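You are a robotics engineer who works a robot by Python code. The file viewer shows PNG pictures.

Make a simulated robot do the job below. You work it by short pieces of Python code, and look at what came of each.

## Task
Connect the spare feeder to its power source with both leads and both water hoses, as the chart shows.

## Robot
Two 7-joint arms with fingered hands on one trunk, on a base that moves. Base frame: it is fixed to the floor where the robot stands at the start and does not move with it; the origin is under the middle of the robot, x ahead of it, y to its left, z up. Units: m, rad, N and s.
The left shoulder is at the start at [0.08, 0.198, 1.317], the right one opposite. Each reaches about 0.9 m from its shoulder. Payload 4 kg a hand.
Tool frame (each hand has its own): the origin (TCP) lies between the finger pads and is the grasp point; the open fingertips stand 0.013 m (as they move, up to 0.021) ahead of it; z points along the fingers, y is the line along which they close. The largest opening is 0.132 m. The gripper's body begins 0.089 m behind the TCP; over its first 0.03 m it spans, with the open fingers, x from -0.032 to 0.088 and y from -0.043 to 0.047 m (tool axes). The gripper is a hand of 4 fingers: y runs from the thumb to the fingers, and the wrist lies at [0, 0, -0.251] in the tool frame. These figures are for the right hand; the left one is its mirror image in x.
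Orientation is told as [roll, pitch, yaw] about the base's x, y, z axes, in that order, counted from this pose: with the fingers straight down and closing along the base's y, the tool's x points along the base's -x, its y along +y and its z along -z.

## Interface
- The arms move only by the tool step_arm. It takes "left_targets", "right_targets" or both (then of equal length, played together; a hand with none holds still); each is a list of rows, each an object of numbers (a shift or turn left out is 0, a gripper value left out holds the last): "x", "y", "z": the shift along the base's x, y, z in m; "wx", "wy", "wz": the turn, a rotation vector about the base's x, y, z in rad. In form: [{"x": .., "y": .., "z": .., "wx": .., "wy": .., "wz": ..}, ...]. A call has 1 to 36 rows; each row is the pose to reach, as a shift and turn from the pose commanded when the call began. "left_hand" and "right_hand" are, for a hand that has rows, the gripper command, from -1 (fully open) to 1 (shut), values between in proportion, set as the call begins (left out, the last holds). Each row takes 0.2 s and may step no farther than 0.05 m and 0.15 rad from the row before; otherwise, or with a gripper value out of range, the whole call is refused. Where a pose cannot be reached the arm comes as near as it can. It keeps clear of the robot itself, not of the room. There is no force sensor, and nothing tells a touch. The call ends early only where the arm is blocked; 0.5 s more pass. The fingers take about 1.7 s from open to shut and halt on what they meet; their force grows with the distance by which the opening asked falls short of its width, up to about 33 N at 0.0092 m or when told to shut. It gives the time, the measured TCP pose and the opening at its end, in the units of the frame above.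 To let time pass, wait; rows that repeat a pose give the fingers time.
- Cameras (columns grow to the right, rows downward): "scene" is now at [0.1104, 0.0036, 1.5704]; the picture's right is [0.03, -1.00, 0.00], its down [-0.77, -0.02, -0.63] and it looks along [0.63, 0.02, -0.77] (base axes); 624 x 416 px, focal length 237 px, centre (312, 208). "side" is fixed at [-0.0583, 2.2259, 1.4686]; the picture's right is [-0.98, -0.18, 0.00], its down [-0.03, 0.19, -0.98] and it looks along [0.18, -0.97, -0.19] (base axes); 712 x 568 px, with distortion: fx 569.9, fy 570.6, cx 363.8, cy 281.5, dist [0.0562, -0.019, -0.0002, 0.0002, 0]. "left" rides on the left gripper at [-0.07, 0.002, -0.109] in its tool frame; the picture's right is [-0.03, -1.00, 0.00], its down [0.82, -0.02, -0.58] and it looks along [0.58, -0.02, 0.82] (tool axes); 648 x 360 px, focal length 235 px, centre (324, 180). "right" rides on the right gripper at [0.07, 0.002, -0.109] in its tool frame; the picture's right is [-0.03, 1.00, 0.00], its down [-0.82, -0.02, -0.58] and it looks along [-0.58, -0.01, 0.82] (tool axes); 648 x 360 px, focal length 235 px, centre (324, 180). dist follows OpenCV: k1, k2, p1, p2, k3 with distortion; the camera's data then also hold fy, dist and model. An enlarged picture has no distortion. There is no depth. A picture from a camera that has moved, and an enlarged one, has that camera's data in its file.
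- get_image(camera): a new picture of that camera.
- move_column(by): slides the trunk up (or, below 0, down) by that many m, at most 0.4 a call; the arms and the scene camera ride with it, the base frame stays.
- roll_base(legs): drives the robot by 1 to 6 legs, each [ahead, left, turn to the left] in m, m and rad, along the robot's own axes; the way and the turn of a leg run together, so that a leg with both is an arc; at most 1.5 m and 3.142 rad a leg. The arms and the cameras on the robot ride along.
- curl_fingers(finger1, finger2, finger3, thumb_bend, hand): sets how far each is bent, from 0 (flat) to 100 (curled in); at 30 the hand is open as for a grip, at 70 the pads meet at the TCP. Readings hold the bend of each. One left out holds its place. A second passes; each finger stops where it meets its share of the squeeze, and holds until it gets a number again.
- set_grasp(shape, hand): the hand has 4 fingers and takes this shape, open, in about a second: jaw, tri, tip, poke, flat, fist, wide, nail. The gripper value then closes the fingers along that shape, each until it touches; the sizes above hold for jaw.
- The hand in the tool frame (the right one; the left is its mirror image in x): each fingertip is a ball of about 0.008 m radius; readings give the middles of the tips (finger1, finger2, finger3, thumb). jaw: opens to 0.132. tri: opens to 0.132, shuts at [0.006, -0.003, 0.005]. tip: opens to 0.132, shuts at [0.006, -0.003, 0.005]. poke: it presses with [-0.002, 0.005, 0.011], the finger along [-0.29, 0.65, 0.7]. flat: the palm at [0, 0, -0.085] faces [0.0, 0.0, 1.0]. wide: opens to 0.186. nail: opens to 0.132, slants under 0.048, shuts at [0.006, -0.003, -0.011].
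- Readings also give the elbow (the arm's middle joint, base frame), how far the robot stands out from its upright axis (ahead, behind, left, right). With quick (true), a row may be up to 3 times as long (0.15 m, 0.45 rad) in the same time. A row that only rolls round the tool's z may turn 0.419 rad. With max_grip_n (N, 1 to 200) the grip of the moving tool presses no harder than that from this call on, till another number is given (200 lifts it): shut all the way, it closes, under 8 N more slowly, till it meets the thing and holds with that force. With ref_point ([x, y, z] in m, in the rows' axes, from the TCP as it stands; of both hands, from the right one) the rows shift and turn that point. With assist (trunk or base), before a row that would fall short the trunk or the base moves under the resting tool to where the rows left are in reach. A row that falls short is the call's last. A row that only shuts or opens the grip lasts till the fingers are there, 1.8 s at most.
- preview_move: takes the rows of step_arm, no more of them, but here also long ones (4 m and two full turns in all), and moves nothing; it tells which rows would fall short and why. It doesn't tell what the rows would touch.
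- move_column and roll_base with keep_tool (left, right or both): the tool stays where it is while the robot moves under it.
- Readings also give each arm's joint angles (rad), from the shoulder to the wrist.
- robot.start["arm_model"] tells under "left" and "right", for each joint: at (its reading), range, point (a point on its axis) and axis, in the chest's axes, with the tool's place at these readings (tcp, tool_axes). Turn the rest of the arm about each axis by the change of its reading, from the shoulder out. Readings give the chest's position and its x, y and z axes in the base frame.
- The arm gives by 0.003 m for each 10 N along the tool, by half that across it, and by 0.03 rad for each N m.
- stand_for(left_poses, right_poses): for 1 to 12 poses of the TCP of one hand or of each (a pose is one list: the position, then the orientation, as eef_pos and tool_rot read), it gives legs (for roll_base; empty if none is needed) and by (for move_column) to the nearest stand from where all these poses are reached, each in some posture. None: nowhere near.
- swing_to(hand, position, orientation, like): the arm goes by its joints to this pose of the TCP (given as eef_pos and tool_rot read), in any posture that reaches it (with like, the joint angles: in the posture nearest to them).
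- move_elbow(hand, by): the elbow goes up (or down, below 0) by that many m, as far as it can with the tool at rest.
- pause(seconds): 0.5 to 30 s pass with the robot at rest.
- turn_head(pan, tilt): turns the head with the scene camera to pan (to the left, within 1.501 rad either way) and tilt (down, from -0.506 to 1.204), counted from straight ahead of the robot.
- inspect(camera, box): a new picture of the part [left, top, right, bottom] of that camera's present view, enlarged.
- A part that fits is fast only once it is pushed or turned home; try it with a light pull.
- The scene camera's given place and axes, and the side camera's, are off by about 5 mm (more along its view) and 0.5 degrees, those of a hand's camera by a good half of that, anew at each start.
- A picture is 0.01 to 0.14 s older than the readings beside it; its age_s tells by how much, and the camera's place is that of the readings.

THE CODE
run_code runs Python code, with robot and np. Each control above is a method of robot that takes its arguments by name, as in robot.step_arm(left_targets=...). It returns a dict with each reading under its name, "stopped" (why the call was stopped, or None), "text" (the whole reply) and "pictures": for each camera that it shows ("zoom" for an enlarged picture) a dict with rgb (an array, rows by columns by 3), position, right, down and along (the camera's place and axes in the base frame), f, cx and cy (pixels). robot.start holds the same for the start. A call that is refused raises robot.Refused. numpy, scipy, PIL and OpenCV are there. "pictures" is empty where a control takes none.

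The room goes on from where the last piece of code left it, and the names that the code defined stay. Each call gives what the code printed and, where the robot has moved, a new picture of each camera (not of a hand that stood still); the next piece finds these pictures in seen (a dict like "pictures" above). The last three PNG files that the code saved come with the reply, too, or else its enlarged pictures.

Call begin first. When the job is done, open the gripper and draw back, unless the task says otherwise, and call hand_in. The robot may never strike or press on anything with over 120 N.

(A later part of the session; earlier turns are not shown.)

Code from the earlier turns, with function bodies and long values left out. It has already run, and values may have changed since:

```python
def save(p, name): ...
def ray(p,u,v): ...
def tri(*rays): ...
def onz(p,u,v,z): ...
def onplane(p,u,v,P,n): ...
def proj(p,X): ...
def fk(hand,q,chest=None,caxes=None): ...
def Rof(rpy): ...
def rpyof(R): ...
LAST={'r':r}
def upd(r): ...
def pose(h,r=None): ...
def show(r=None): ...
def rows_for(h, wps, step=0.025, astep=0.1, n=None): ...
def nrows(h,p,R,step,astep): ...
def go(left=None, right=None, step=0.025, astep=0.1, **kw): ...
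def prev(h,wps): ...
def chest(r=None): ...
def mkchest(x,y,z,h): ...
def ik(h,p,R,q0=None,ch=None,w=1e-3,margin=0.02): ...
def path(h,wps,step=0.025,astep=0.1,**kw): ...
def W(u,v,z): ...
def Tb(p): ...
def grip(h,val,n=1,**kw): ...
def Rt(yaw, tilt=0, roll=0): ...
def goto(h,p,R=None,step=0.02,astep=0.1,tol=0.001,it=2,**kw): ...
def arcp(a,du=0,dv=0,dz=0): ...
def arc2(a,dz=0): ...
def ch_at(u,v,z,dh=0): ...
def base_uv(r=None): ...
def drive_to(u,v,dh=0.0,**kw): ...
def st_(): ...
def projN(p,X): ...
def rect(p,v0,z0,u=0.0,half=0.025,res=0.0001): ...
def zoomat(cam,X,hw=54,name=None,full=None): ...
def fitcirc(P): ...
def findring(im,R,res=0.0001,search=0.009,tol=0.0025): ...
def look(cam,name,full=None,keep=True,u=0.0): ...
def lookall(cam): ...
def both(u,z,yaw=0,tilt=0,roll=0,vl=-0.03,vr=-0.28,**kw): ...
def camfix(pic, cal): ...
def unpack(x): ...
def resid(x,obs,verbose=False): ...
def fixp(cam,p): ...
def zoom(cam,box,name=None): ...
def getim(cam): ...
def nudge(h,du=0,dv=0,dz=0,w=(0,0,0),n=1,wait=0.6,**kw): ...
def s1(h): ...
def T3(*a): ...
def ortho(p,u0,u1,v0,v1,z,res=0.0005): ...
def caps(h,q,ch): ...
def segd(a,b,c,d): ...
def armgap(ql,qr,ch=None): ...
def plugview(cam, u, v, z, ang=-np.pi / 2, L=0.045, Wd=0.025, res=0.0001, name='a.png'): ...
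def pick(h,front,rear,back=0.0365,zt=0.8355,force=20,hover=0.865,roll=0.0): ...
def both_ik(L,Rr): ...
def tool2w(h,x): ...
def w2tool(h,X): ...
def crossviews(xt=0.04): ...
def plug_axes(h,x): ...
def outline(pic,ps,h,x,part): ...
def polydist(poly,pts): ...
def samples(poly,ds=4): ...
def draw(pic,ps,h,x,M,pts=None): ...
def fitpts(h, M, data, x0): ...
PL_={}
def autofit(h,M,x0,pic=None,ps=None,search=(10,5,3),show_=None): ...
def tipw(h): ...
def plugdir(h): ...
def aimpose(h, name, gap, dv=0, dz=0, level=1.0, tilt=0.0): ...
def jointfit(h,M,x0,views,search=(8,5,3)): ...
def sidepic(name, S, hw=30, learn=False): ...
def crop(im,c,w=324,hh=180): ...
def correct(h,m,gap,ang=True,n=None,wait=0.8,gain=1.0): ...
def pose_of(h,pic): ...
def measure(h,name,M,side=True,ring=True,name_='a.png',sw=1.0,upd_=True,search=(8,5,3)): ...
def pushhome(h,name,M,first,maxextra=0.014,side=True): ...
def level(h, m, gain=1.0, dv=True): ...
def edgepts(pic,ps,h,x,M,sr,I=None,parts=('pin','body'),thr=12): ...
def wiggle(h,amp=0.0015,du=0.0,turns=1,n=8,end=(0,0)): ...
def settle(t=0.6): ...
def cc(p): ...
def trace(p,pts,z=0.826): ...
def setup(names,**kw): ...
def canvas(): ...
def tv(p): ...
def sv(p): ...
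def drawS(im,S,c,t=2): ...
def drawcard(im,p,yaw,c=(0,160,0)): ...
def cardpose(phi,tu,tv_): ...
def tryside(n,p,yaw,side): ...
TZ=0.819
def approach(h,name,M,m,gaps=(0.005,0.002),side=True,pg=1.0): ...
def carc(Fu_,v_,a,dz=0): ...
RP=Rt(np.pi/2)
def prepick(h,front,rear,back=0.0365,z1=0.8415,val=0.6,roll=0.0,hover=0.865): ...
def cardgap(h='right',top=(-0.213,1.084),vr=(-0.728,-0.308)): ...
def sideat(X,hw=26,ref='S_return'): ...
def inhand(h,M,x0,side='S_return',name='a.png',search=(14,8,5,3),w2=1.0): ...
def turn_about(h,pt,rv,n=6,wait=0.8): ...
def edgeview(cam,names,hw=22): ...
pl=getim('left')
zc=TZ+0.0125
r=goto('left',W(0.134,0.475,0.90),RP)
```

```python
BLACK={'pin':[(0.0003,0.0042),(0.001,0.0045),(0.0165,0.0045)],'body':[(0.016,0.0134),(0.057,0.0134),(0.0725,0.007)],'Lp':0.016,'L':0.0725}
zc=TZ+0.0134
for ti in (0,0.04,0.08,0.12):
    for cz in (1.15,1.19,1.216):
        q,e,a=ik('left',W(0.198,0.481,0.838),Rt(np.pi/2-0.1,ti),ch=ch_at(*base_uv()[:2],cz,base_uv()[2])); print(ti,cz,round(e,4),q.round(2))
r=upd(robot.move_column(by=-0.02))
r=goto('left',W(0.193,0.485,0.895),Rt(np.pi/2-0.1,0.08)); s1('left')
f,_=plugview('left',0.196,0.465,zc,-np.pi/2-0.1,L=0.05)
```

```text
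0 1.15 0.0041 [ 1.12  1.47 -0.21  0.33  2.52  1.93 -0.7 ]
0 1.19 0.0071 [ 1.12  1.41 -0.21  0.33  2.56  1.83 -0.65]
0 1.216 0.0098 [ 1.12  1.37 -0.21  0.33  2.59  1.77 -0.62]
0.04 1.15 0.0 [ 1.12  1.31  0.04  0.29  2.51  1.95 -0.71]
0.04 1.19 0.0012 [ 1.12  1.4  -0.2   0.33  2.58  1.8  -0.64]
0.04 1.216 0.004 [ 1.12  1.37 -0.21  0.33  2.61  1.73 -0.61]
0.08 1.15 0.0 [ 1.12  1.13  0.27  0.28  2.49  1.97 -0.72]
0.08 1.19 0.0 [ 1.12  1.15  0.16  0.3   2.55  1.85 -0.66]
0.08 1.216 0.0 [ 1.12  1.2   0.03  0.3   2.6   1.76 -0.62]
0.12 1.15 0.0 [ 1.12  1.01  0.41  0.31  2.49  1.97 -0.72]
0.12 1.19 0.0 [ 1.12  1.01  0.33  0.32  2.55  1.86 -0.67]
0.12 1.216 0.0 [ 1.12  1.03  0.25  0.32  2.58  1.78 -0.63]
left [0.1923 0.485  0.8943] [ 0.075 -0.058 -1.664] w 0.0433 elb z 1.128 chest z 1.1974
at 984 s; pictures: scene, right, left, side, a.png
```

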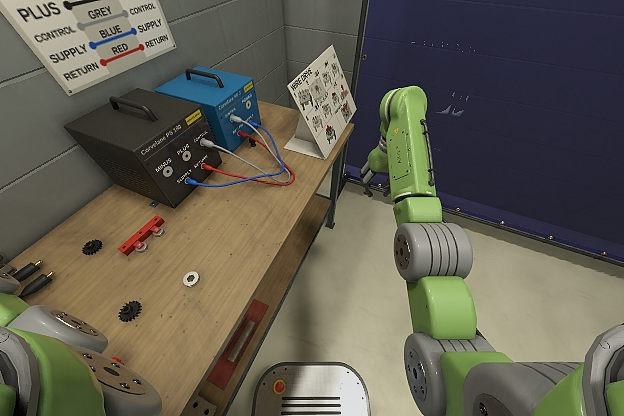

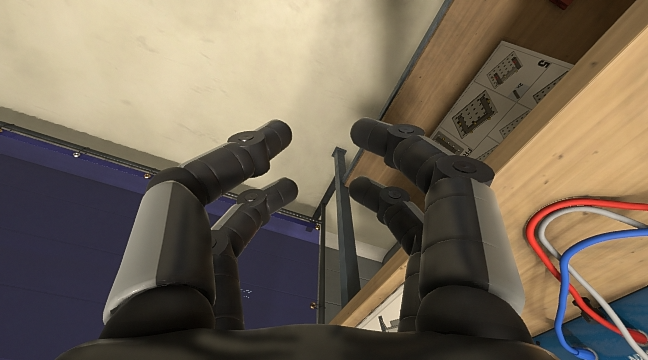

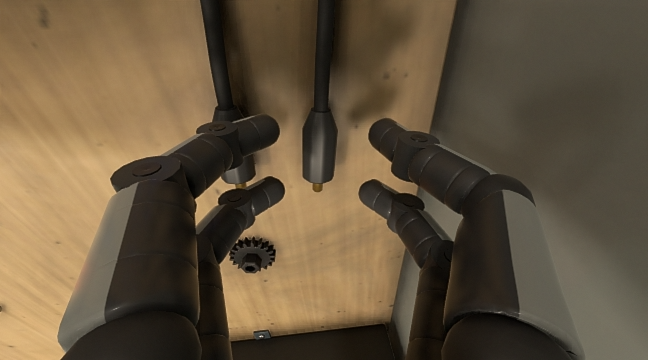

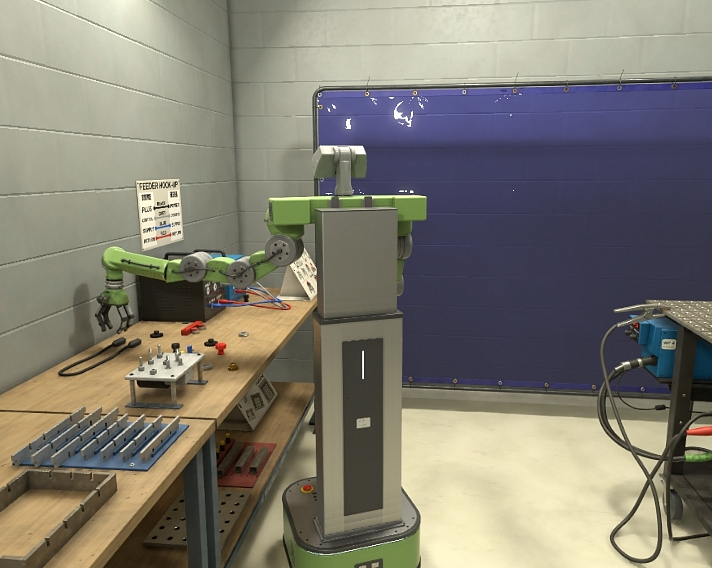

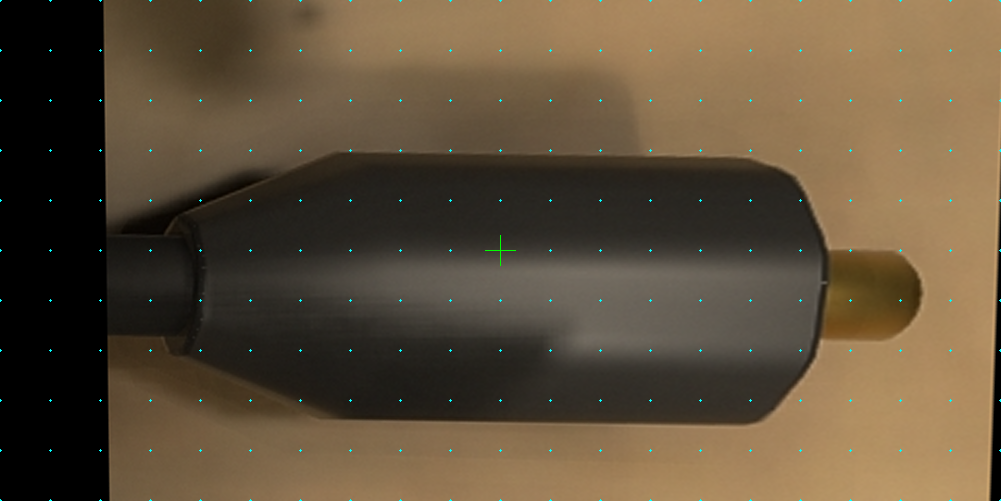

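```python
cL,RLp=prepick('left',f(745,290),f(332,285),back=0.0365,z1=0.845,val=0.455,roll=0.06,hover=0.872)
z=Tb(pose('left')[0])[2]
r=nudge('left',dz=0.8378-z,n=3,wait=0.7); s1('left')
x=inhand('left',BLACK,np.array([0.0525,0,0.0054,0,0.0]),side=None,name='b.png',search=(8,5,3))
```

```text
grasp at [0.1937 0.4773] ang -1.683
left [0.1936 0.4758 0.8443] [ 0.049 -0.044 -1.681] w 0.0349 elb z 1.113 chest z 1.1974
[[-0.0176, 0.0256, 0.0046], [0.0185, 0.0259, 0.005], [0.018, -0.0263, 0.0055], [-0.0186, -0.0257, 0.0055]]
left [0.1954 0.4749 0.8379] [ 0.053 -0.045 -1.681] w 0.0349 elb z 1.117 chest z 1.1974
left plug [ 0.0518  0.001   0.0063  0.002  -0.0037] axis z at front pinch 0.0065 y 0.0010
at 992 s; pictures: scene, left, side, a.png, b.png
```

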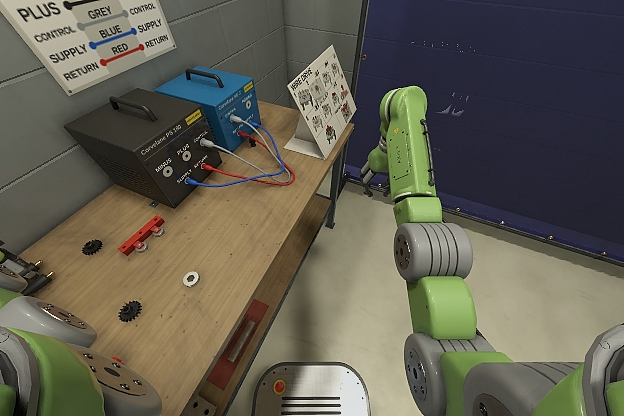

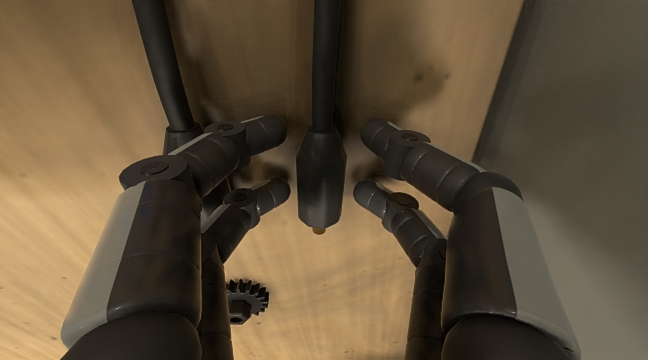

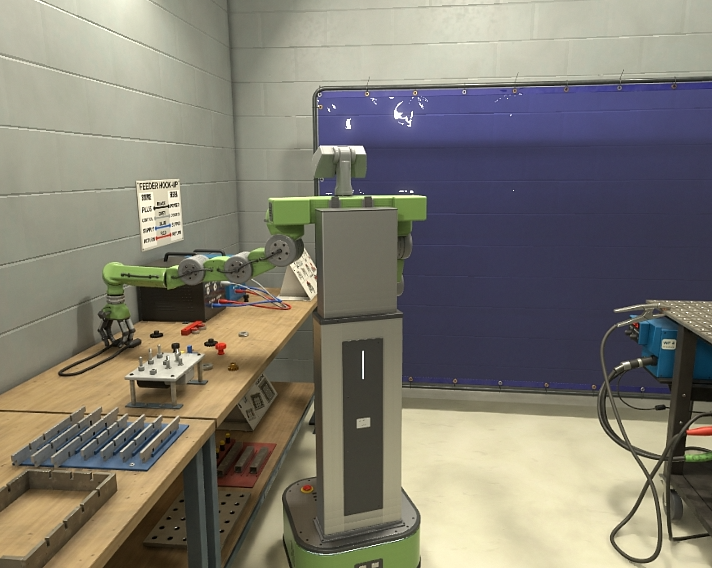

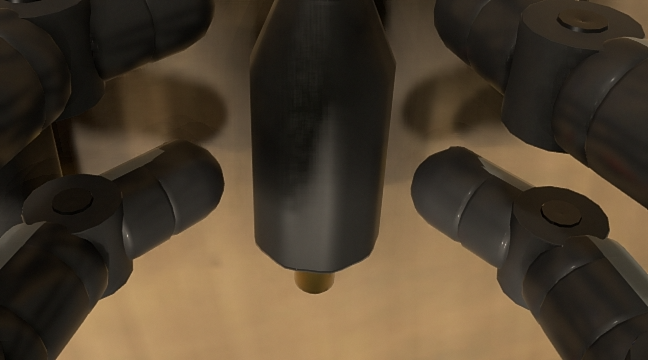

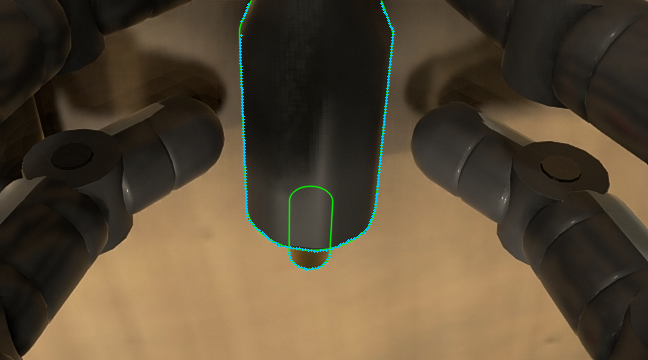

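```python
r=nudge('left',dz=-0.0012,dv=0.0015,du=-0.0008,n=1,wait=0.6); s1('left')
r=grip('left',1.0,max_grip_n=16); r=settle(0.8); s1('left'); print(r['left_fingertips'])
r=nudge('left',dz=0.02,du=-0.003,n=5,wait=0.8); s1('left'); print(r['left_fingertips'])
x=inhand('left',BLACK,np.array([0.053,0,0.005,0,0.0]),side=None,name='b.png',search=(8,5,3)); PL_['left']=x
zoomat('side',pose('left')[0],hw=24,name='c.png');
```

```text
left [0.194  0.4775 0.8378] [ 0.053 -0.045 -1.681] w 0.0349 elb z 1.117 chest z 1.1974
left [0.1936 0.4777 0.8382] [ 0.051 -0.043 -1.678] w 0.0144 elb z 1.114 chest z 1.1974
[[-0.0178, 0.014, 0.0045], [0.0182, 0.0189, 0.0051], [0.0183, -0.0171, 0.0053], [-0.019, -0.0111, 0.0053]]
left [0.1905 0.4777 0.8566] [ 0.052 -0.046 -1.68 ] w 0.0143 elb z 1.115 chest z 1.1974
[[-0.0178, 0.014, 0.0045], [0.0182, 0.0189, 0.0051], [0.0183, -0.0171, 0.0053], [-0.019, -0.0111, 0.0053]]
left plug [ 0.0532  0.0005  0.0038 -0.0107  0.0014] axis z at front pinch 0.0037 y 0.0009
at 999 s; pictures: scene, left, side, b.png, c.png
```

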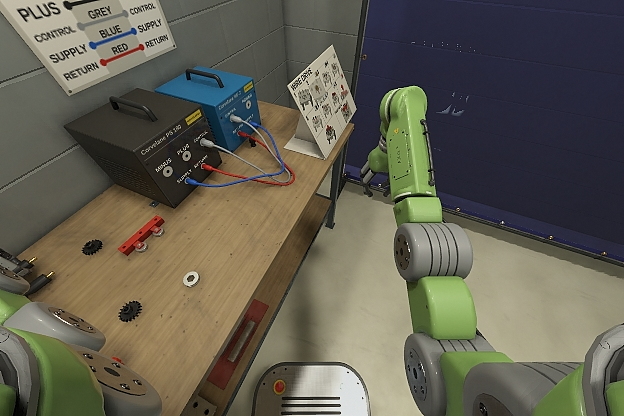

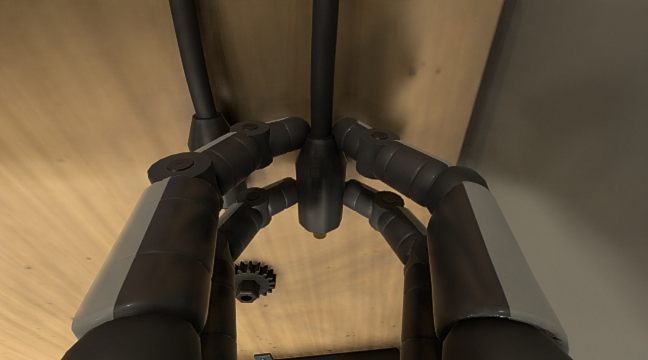

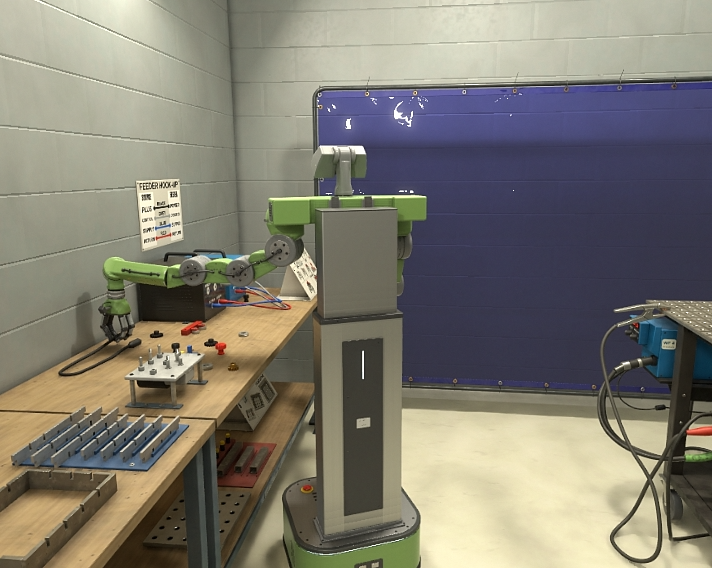

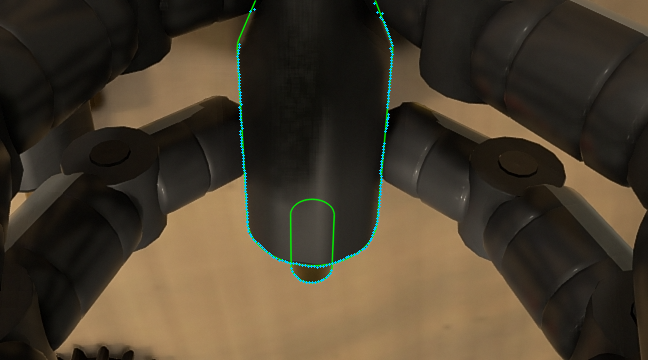

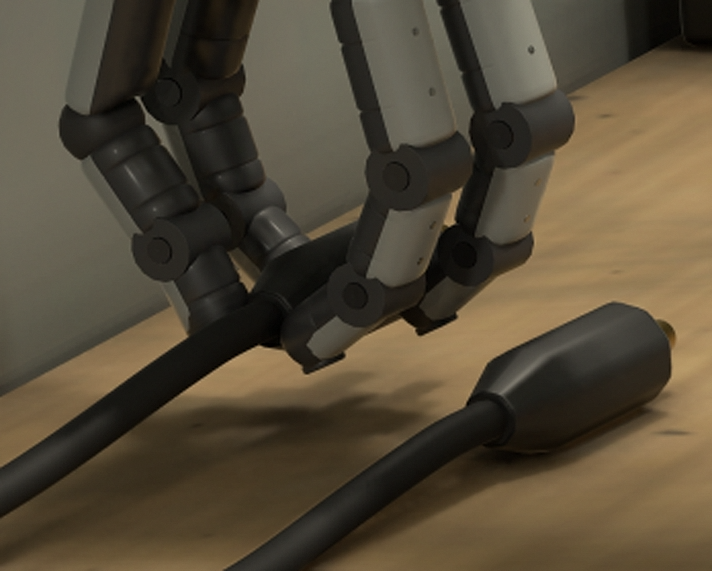

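```python
r=path('left',[(W(0.175,0.50,0.885),Rt(np.pi/2,0.03,-0.1)),(W(0.12,0.58,0.90),Rt(np.pi/2+0.15,0,-0.15))],step=0.008,astep=0.04); r=settle(0.8); s1('left'); print(r['left_fingertips'])
zoomat('side',W(0.1,0.68,0.86),hw=60,name='a.png');
```

```text
left [0.119  0.5789 0.9024] [-0.13  -0.102 -1.424] w 0.0143 elb z 1.101 chest z 1.1975
[[-0.0178, 0.014, 0.0045], [0.0182, 0.0189, 0.0051], [0.0183, -0.0171, 0.0053], [-0.019, -0.0111, 0.0053]]
at 1004 s; pictures: scene, left, side, a.png
```

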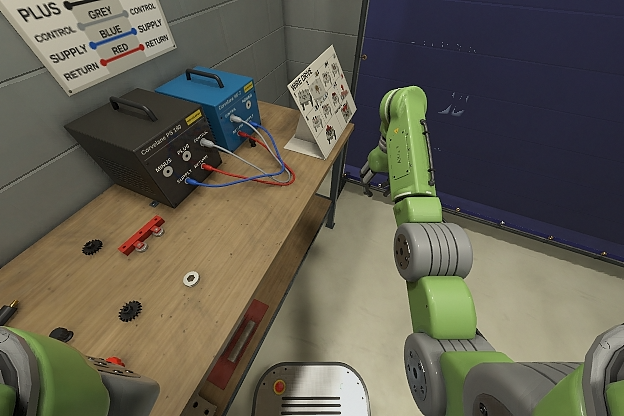

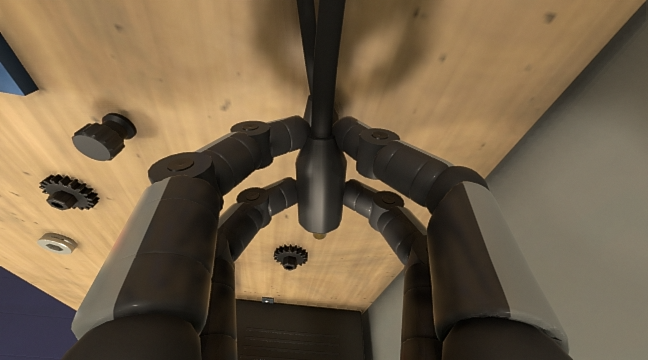

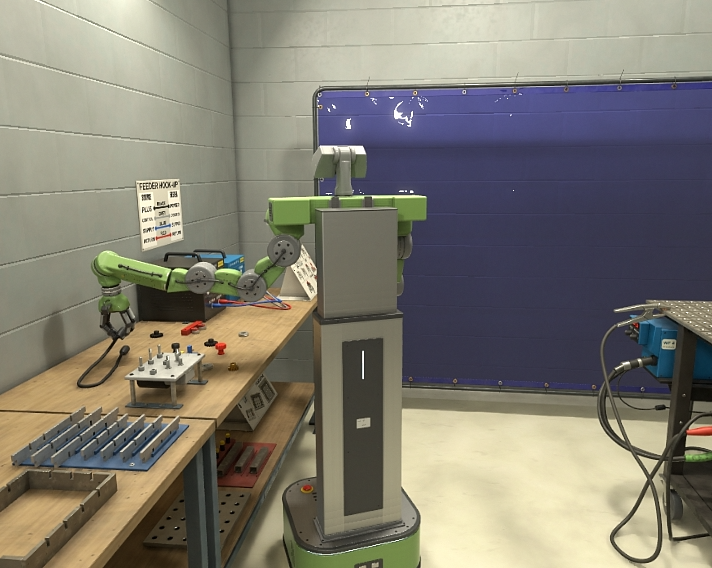

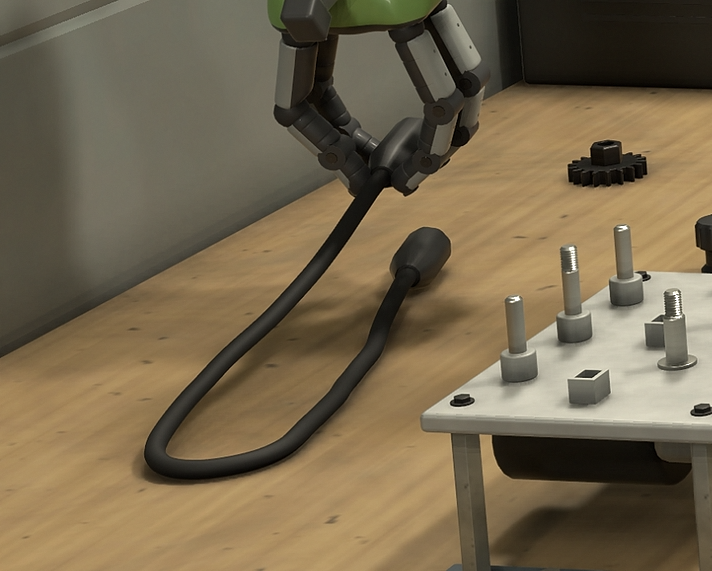

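```python
r=path('left',[(W(0.07,0.66,0.925),Rt(np.pi/2+0.1,0,-0.2)),(W(0.04,0.74,0.95),Rt(np.pi/2+0.0,0,-0.25))],step=0.008,astep=0.04); r=settle(0.8); st_(); print(r['left_fingertips'])
pz=zoomat('side',W(0.05,0.78,0.86),hw=70,name='a.png')
r=upd(robot.turn_head(pan=1.2,tilt=0.75)); r=settle(0.5)
```

```text
left uvz [0.0404 0.7398 0.9486] rotvec(u,v,z) [-0.191 -0.2   -1.558] w 0.0143 q [1.696, 0.757, 1.007, 0.12, 2.262, 2.663, -1.58] elbow [-0.221  0.645  1.133]
right uvz [-0.5962 -0.1331  0.9301] rotvec(u,v,z) [-0.007  0.001 -1.144] w 0.0304 q [-0.002, 0.379, 1.321, 0.298, 2.033, 2.649, 0.466] elbow [-0.722  0.134  1.09 ]
base [-0.6642  0.4886 -1.148 ] chest z 1.188 t 1010.2
[[-0.0178, 0.014, 0.0045], [0.0182, 0.0189, 0.0051], [0.0183, -0.0171, 0.0053], [-0.019, -0.0111, 0.0053]]
at 1013 s; pictures: scene, left, side, a.png
```

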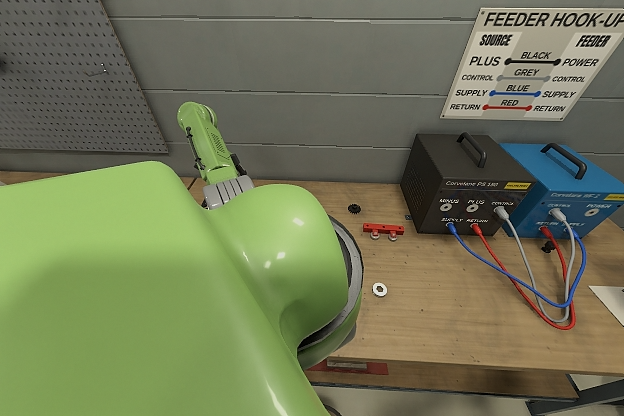

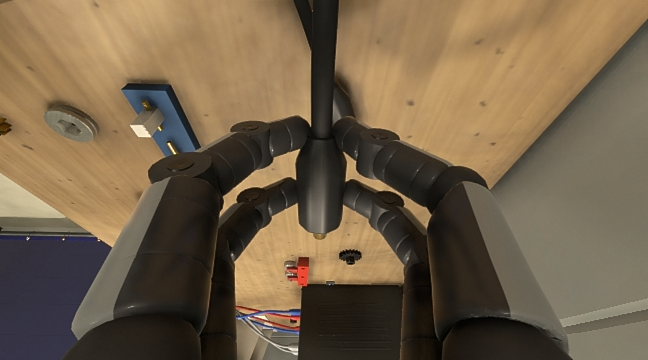

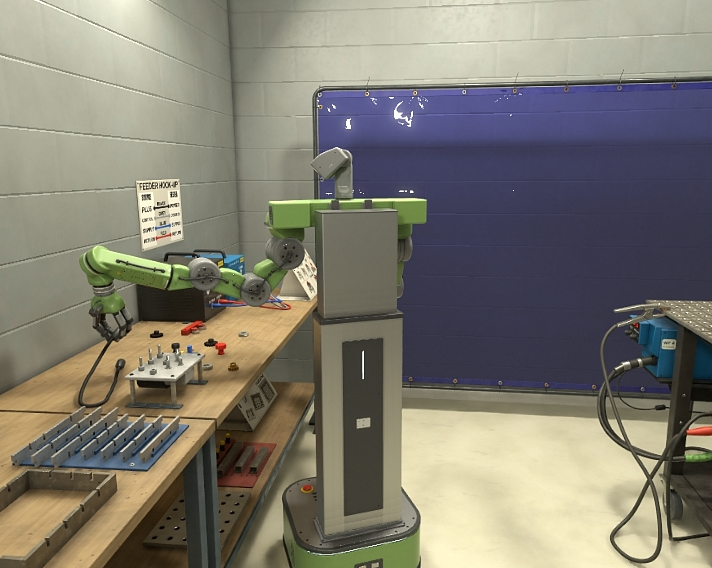

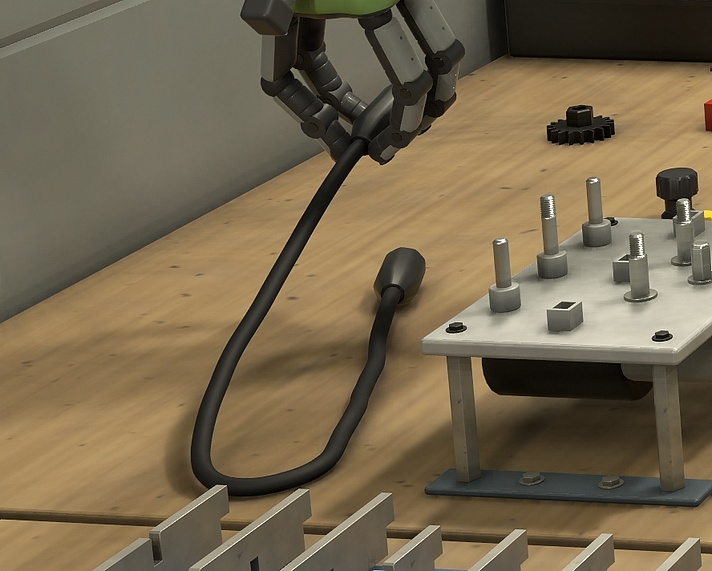

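```python
for px in [(402,272),(394,296),(250,487),(330,455)]: print(Tb(onz(pz,*px,0.84 if px[1]<300 else 0.832)))
pl=getim('left'); print(Tb(onz(pl,340,100,zc)))
r=upd(robot.turn_head(pan=0.0,tilt=0.885))
r=drive_to(-0.672,0.62,-1.148,keep_tool='left')
r=drive_to(base_uv()[0],base_uv()[1],-0.5,keep_tool='left'); st_()
```

```text
[0.0604 0.6927 0.84  ]
[0.0415 0.7363 0.84  ]
[-0.0283  1.0092  0.832 ]
[-0.047   0.9631  0.832 ]
[0.0582 0.7133 0.8324]
base [-0.6766  0.6299 -1.14  ]
base [-0.6745  0.6302 -0.504 ]
left uvz [0.0402 0.7472 0.9466] rotvec(u,v,z) [-0.181 -0.2   -1.555] w 0.0143 q [0.586, 0.565, 1.056, 0.412, 2.241, 2.73, -1.133] elbow [-0.257  0.787  1.092]
right uvz [-0.2446  0.1689  0.9308] rotvec(u,v,z) [-0.007 -0.    -0.504] w 0.0304 q [-0.003, 0.37, 1.333, 0.297, 2.03, 2.653, 0.466] elbow [-0.504  0.31   1.09 ]
base [-0.6745  0.6302 -0.504 ] chest z 1.1873 t 1025.2
at 1025 s; pictures: scene, right, left, side
```

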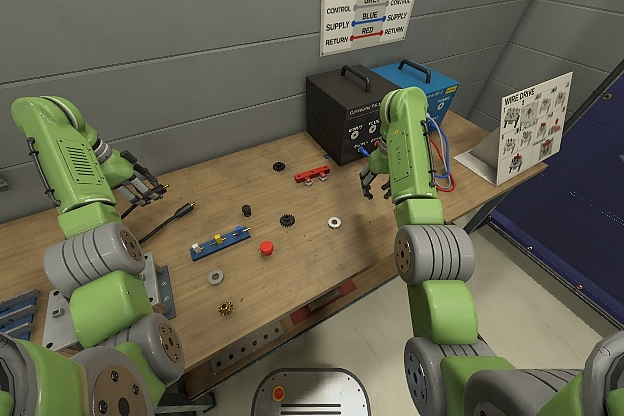

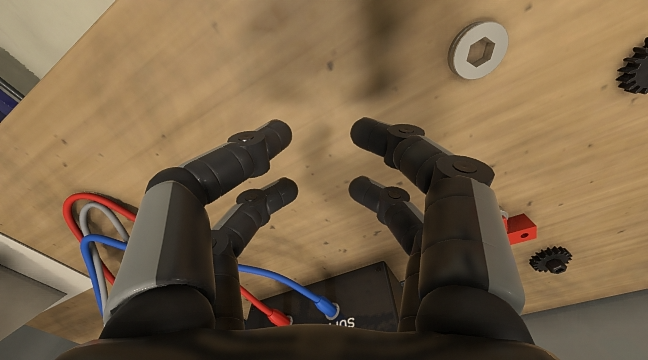

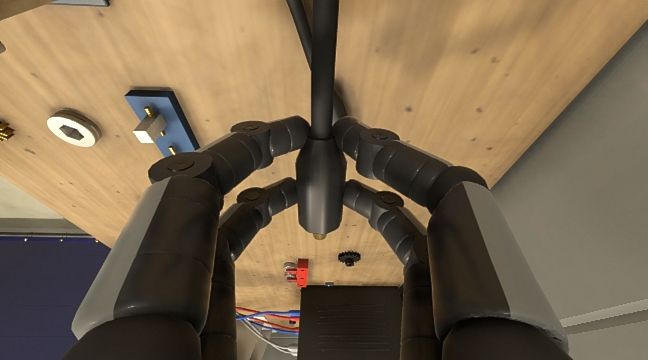

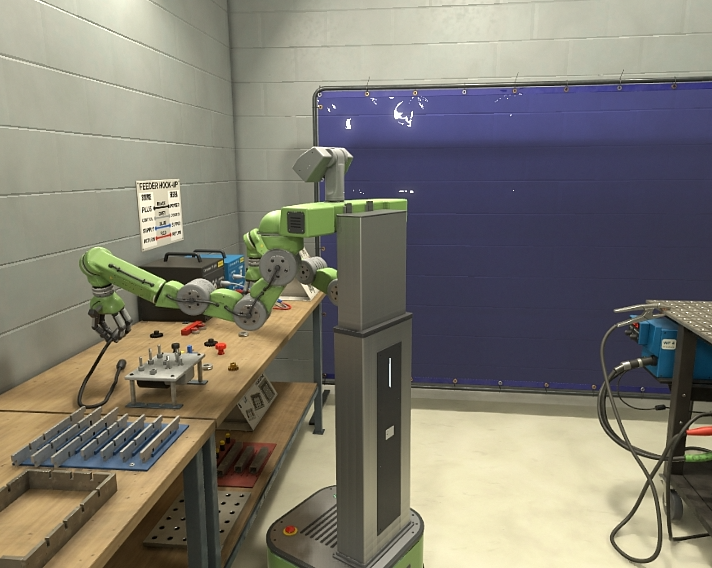

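```python
for (lu,lv,lz,ro) in [(0.0,0.86,1.06,-0.55),(-0.02,0.86,1.05,-0.55)]:
  LA=(W(lu,lv,lz),Rt(np.pi/2,0,ro))
  for bv in (0.76,0.82):
    for ti in (0.06,0.12):
      cz=1.2
      ch=ch_at(-0.666,bv,cz)
      ql,e1,a1=ik('left',*LA,ch=ch,q0=[0.0,1.17,0.36,0.54,2.64,2.65,-0.86])
      out=[]
      for (v_,z) in ((0.71,0.838),(0.70,0.89)):
        qr,e2,a2=ik('right',W(0.055,v_,z),Rt(-1.2,ti),ch=ch,q0=[-0.2,0.9,0.5,0.3,2.3,2.2,2.2]); out.append((float(round(e2,4)),float(round(qr[6],2)),float(armgap(ql,qr,ch)[0][0])))
      print(lu,lv,lz,ro,bv,ti,round(e1,4),ql.round(2),out)
```

```text
0.0 0.86 1.06 -0.55 0.76 0.06 0.0 [ 0.06  0.99  0.62  0.48  2.54  2.79 -0.98] [(0.0044, 2.47, 0.069), (0.0, 2.37, 0.063)]
0.0 0.86 1.06 -0.55 0.76 0.12 0.0 [ 0.06  0.99  0.62  0.48  2.54  2.79 -0.98] [(0.0, 2.45, 0.065), (0.0, 2.34, 0.064)]
0.0 0.86 1.06 -0.55 0.82 0.06 0.0 [-0.04  1.01  0.51  0.62  2.57  2.75 -0.83] [(0.0, 2.33, 0.068), (0.0, 2.23, 0.064)]
0.0 0.86 1.06 -0.55 0.82 0.12 0.0 [-0.04  1.01  0.51  0.62  2.57  2.75 -0.83] [(0.0, 2.32, 0.065), (0.0, 2.22, 0.064)]
-0.02 0.86 1.05 -0.55 0.76 0.06 0.0 [ 0.06  0.83  0.83  0.45  2.5   2.84 -1.02] [(0.0044, 2.47, 0.076), (0.0, 2.37, 0.064)]
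-0.02 0.86 1.05 -0.55 0.76 0.12 0.0 [ 0.06  0.83  0.83  0.45  2.5   2.84 -1.02] [(0.0, 2.45, 0.071), (0.0, 2.34, 0.063)]
-0.02 0.86 1.05 -0.55 0.82 0.06 0.0 [-0.04  0.86  0.69  0.63  2.52  2.82 -0.88] [(0.0, 2.33, 0.073), (0.0, 2.23, 0.064)]
-0.02 0.86 1.05 -0.55 0.82 0.12 0.0 [-0.04  0.86  0.69  0.63  2.52  2.82 -0.88] [(0.0, 2.32, 0.069), (0.0, 2.22, 0.063)]
at 1025 s; pictures: none, as the robot has not moved
```

```python
r=nudge('right',dz=0.03,n=2,wait=0)
r=drive_to(-0.670,0.70,base_uv()[2],keep_tool='left')
r=drive_to(base_uv()[0],base_uv()[1],0.0,keep_tool='left')
LA=(W(0.02,0.845,1.05),Rt(np.pi/2,0,-0.55))
r=path('left',[(W(0.03,0.78,0.99),Rt(np.pi/2,0,-0.4)),LA],step=0.01,astep=0.05); r=settle(0.6)
r=drive_to(-0.666,0.80,0.0,keep_tool='left'); st_(); print(r['left_fingertips'])
ps=zoomat('scene',W(0.03,0.78,0.85),hw=70,name='b.png',full=getim('scene'))
```

```text
base [-0.6675  0.6937 -0.5   ]
base [-0.6738  0.6973 -0.004 ]
base [-0.667  0.797  0.001]
left uvz [0.0169 0.8439 1.0497] rotvec(u,v,z) [-0.43  -0.433 -1.528] w 0.0142 q [-0.038, 1.075, 0.511, 0.504, 2.656, 2.634, -0.778] elbow [-0.267  0.986  1.148]
right uvz [-0.0663  0.6048  0.9604] rotvec(u,v,z) [-0.003 -0.002  0.005] w 0.0304 q [-0.005, 0.431, 1.396, 0.199, 1.974, 2.716, 0.412] elbow [-0.363  0.603  1.112]
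base [-0.667  0.797  0.001] chest z 1.1865 t 1043.5
[[-0.0178, 0.014, 0.0045], [0.0182, 0.0189, 0.0051], [0.018, -0.018, 0.0041], [-0.019, -0.0111, 0.0053]]
at 1043 s; pictures: scene, right, left, side, b.png
```

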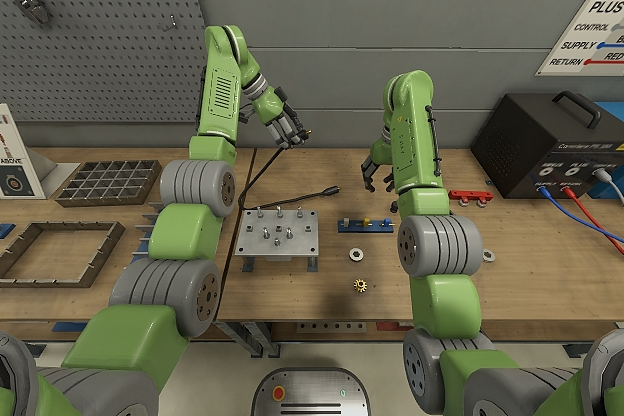

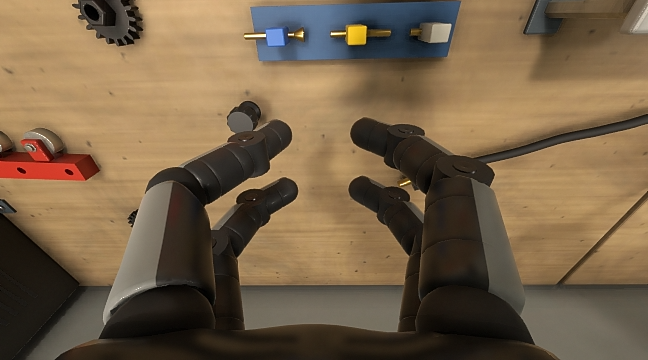

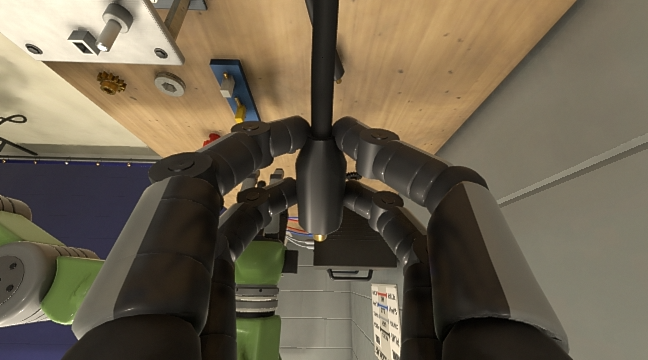

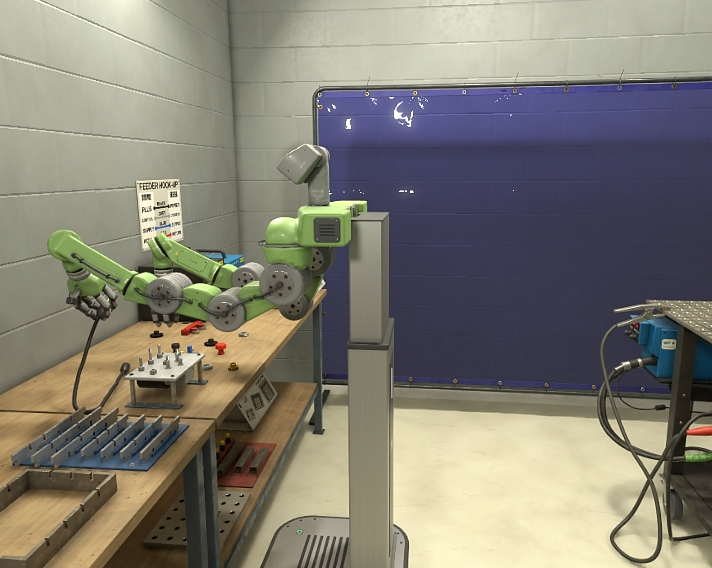

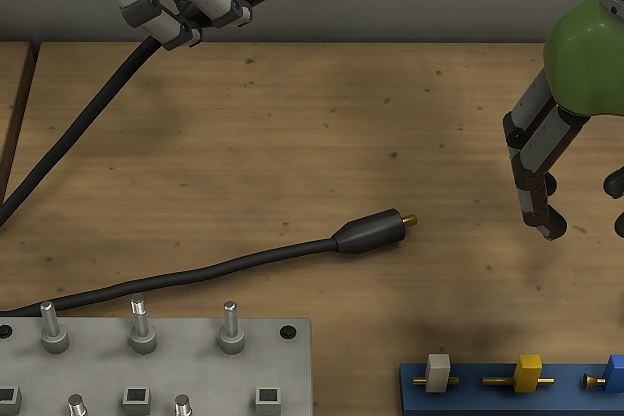

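```python
a=Tb(onz(ps,401,224,zc)); b=Tb(onz(ps,352,238,zc)); print(a,b); d=a-b; ang=np.arctan2(d[1],d[0]); print(ang)
r=grip('right',0.35)
r=path('right',[(W(0.0,0.66,0.93),Rt(ang,0.03)),(W(b[0],b[1]-0.008,0.89),Rt(ang,0.06))],step=0.015,astep=0.12); r=settle(0.7); s1('right')
print(armgap(LAST['r']['left_joint angles'],LAST['r']['right_joint angles']))
f,_=plugview('right',(a[0]+b[0])/2,(a[1]+b[1])/2,zc,ang,L=0.05)
```

```text
[0.031  0.7092 0.8324] [0.0156 0.7487 0.8324]
-1.2005170900639088
right [0.0152 0.7396 0.8894] [ 0.036 -0.058 -1.208] w 0.0426 elb z 1.066 chest z 1.1963
[(np.float64(0.028), 'tips', 'wrist'), (np.float64(0.029), 'tips', 'cam'), (np.float64(0.035), 'f1', 'cam')]
at 1050 s; pictures: scene, right, side, a.png
```

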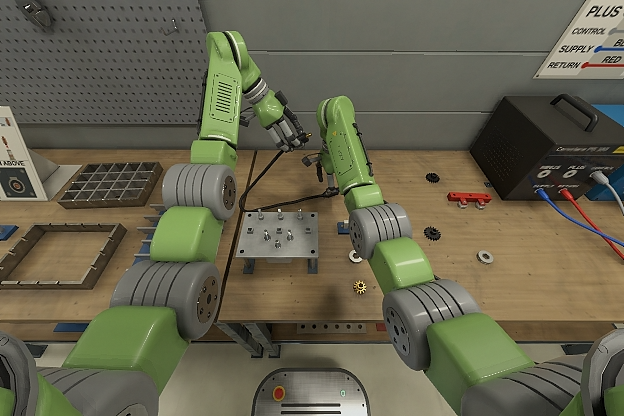

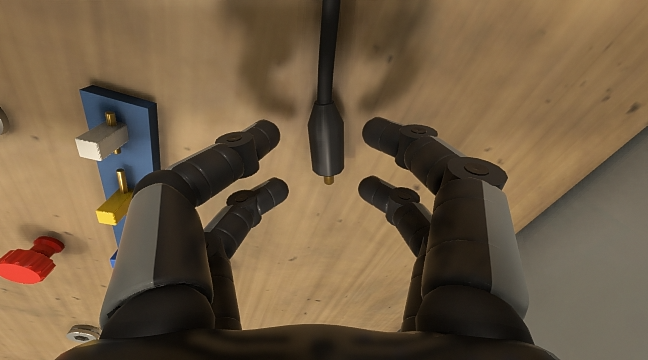

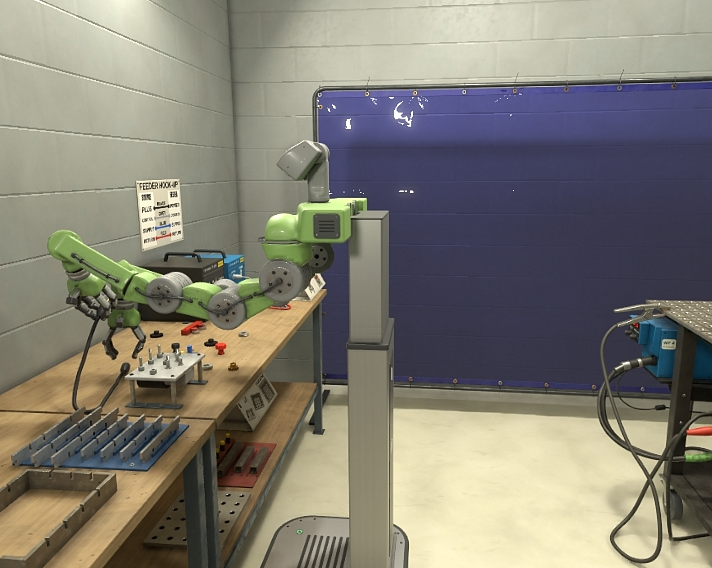

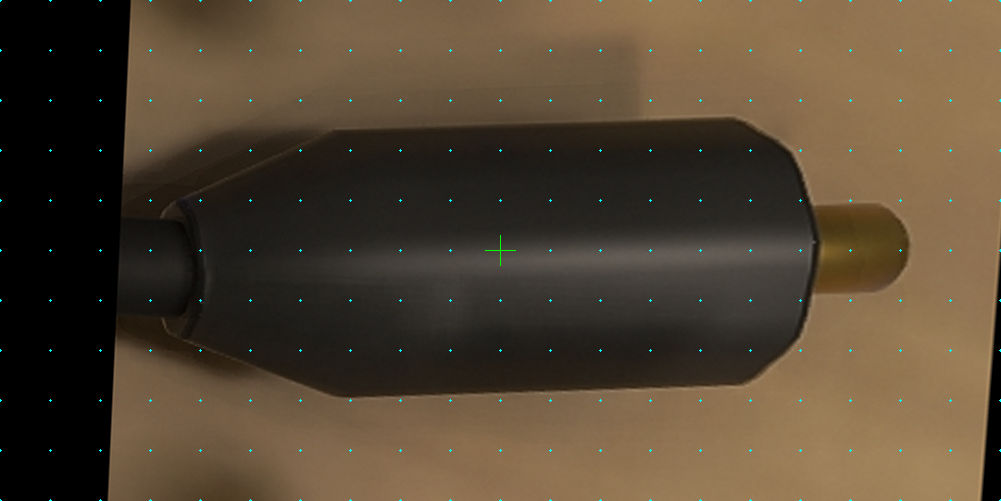

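```python
r=nudge('left',dv=0.025,dz=0.015,n=5,wait=0.8); s1('left')
c=(f(738,251)+f(336,263))/2
f,_=plugview('right',c[0],c[1],zc,ang+0.03,L=0.05)
```

```text
left [0.0169 0.8701 1.0647] [-0.433 -0.434 -1.529] w 0.0142 elb z 1.165 chest z 1.1963
at 1052 s; pictures: scene, left, side, a.png
```

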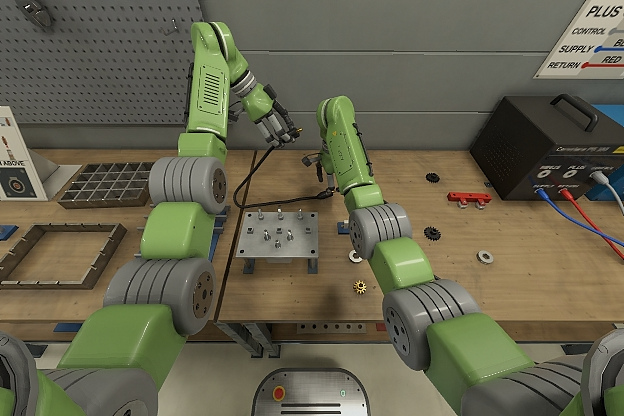

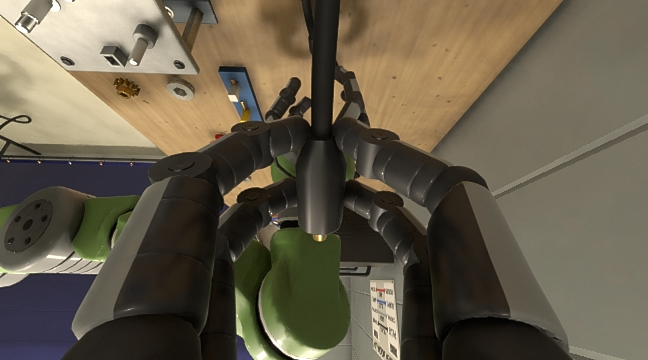

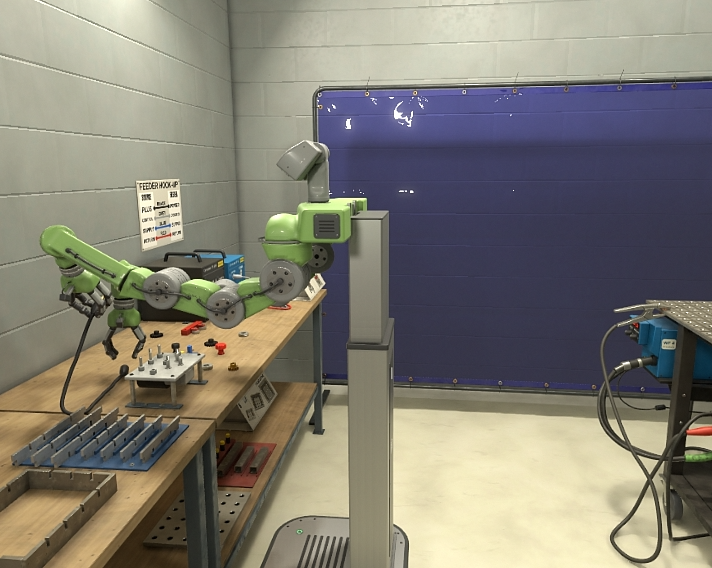

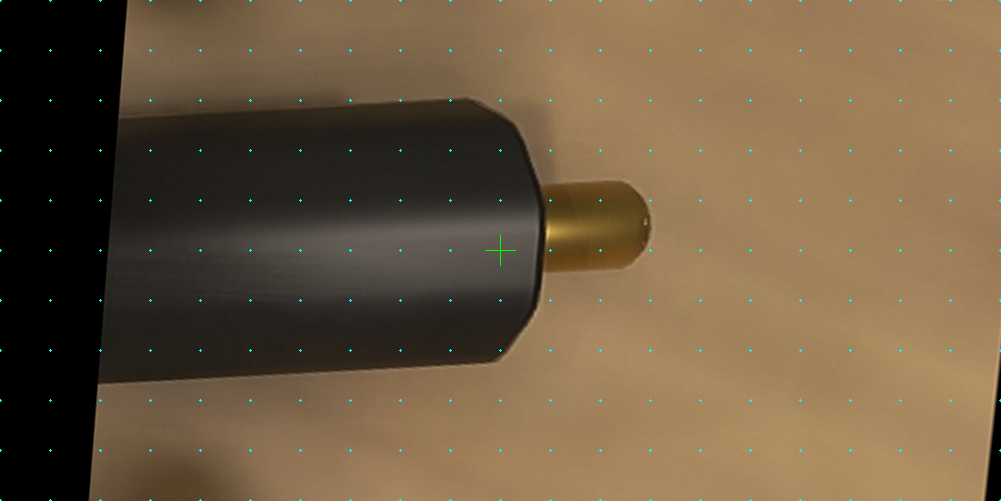

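```python
r=nudge('left',dz=0.03,du=0.01,w=(-0.05,0,0),n=6,wait=0.8); s1('left')
ps=zoomat('scene',W(0.0,0.8,0.85),hw=70,name='b.png',full=getim('scene'))
f,_=plugview('right',c[0]-0.003,c[1]+0.005,zc,ang+0.08,L=0.05)
```

```text
left [0.0267 0.8708 1.0965] [-0.466 -0.47  -1.523] w 0.0142 elb z 1.189 chest z 1.1963
at 1055 s; pictures: scene, left, side, b.png, a.png
```

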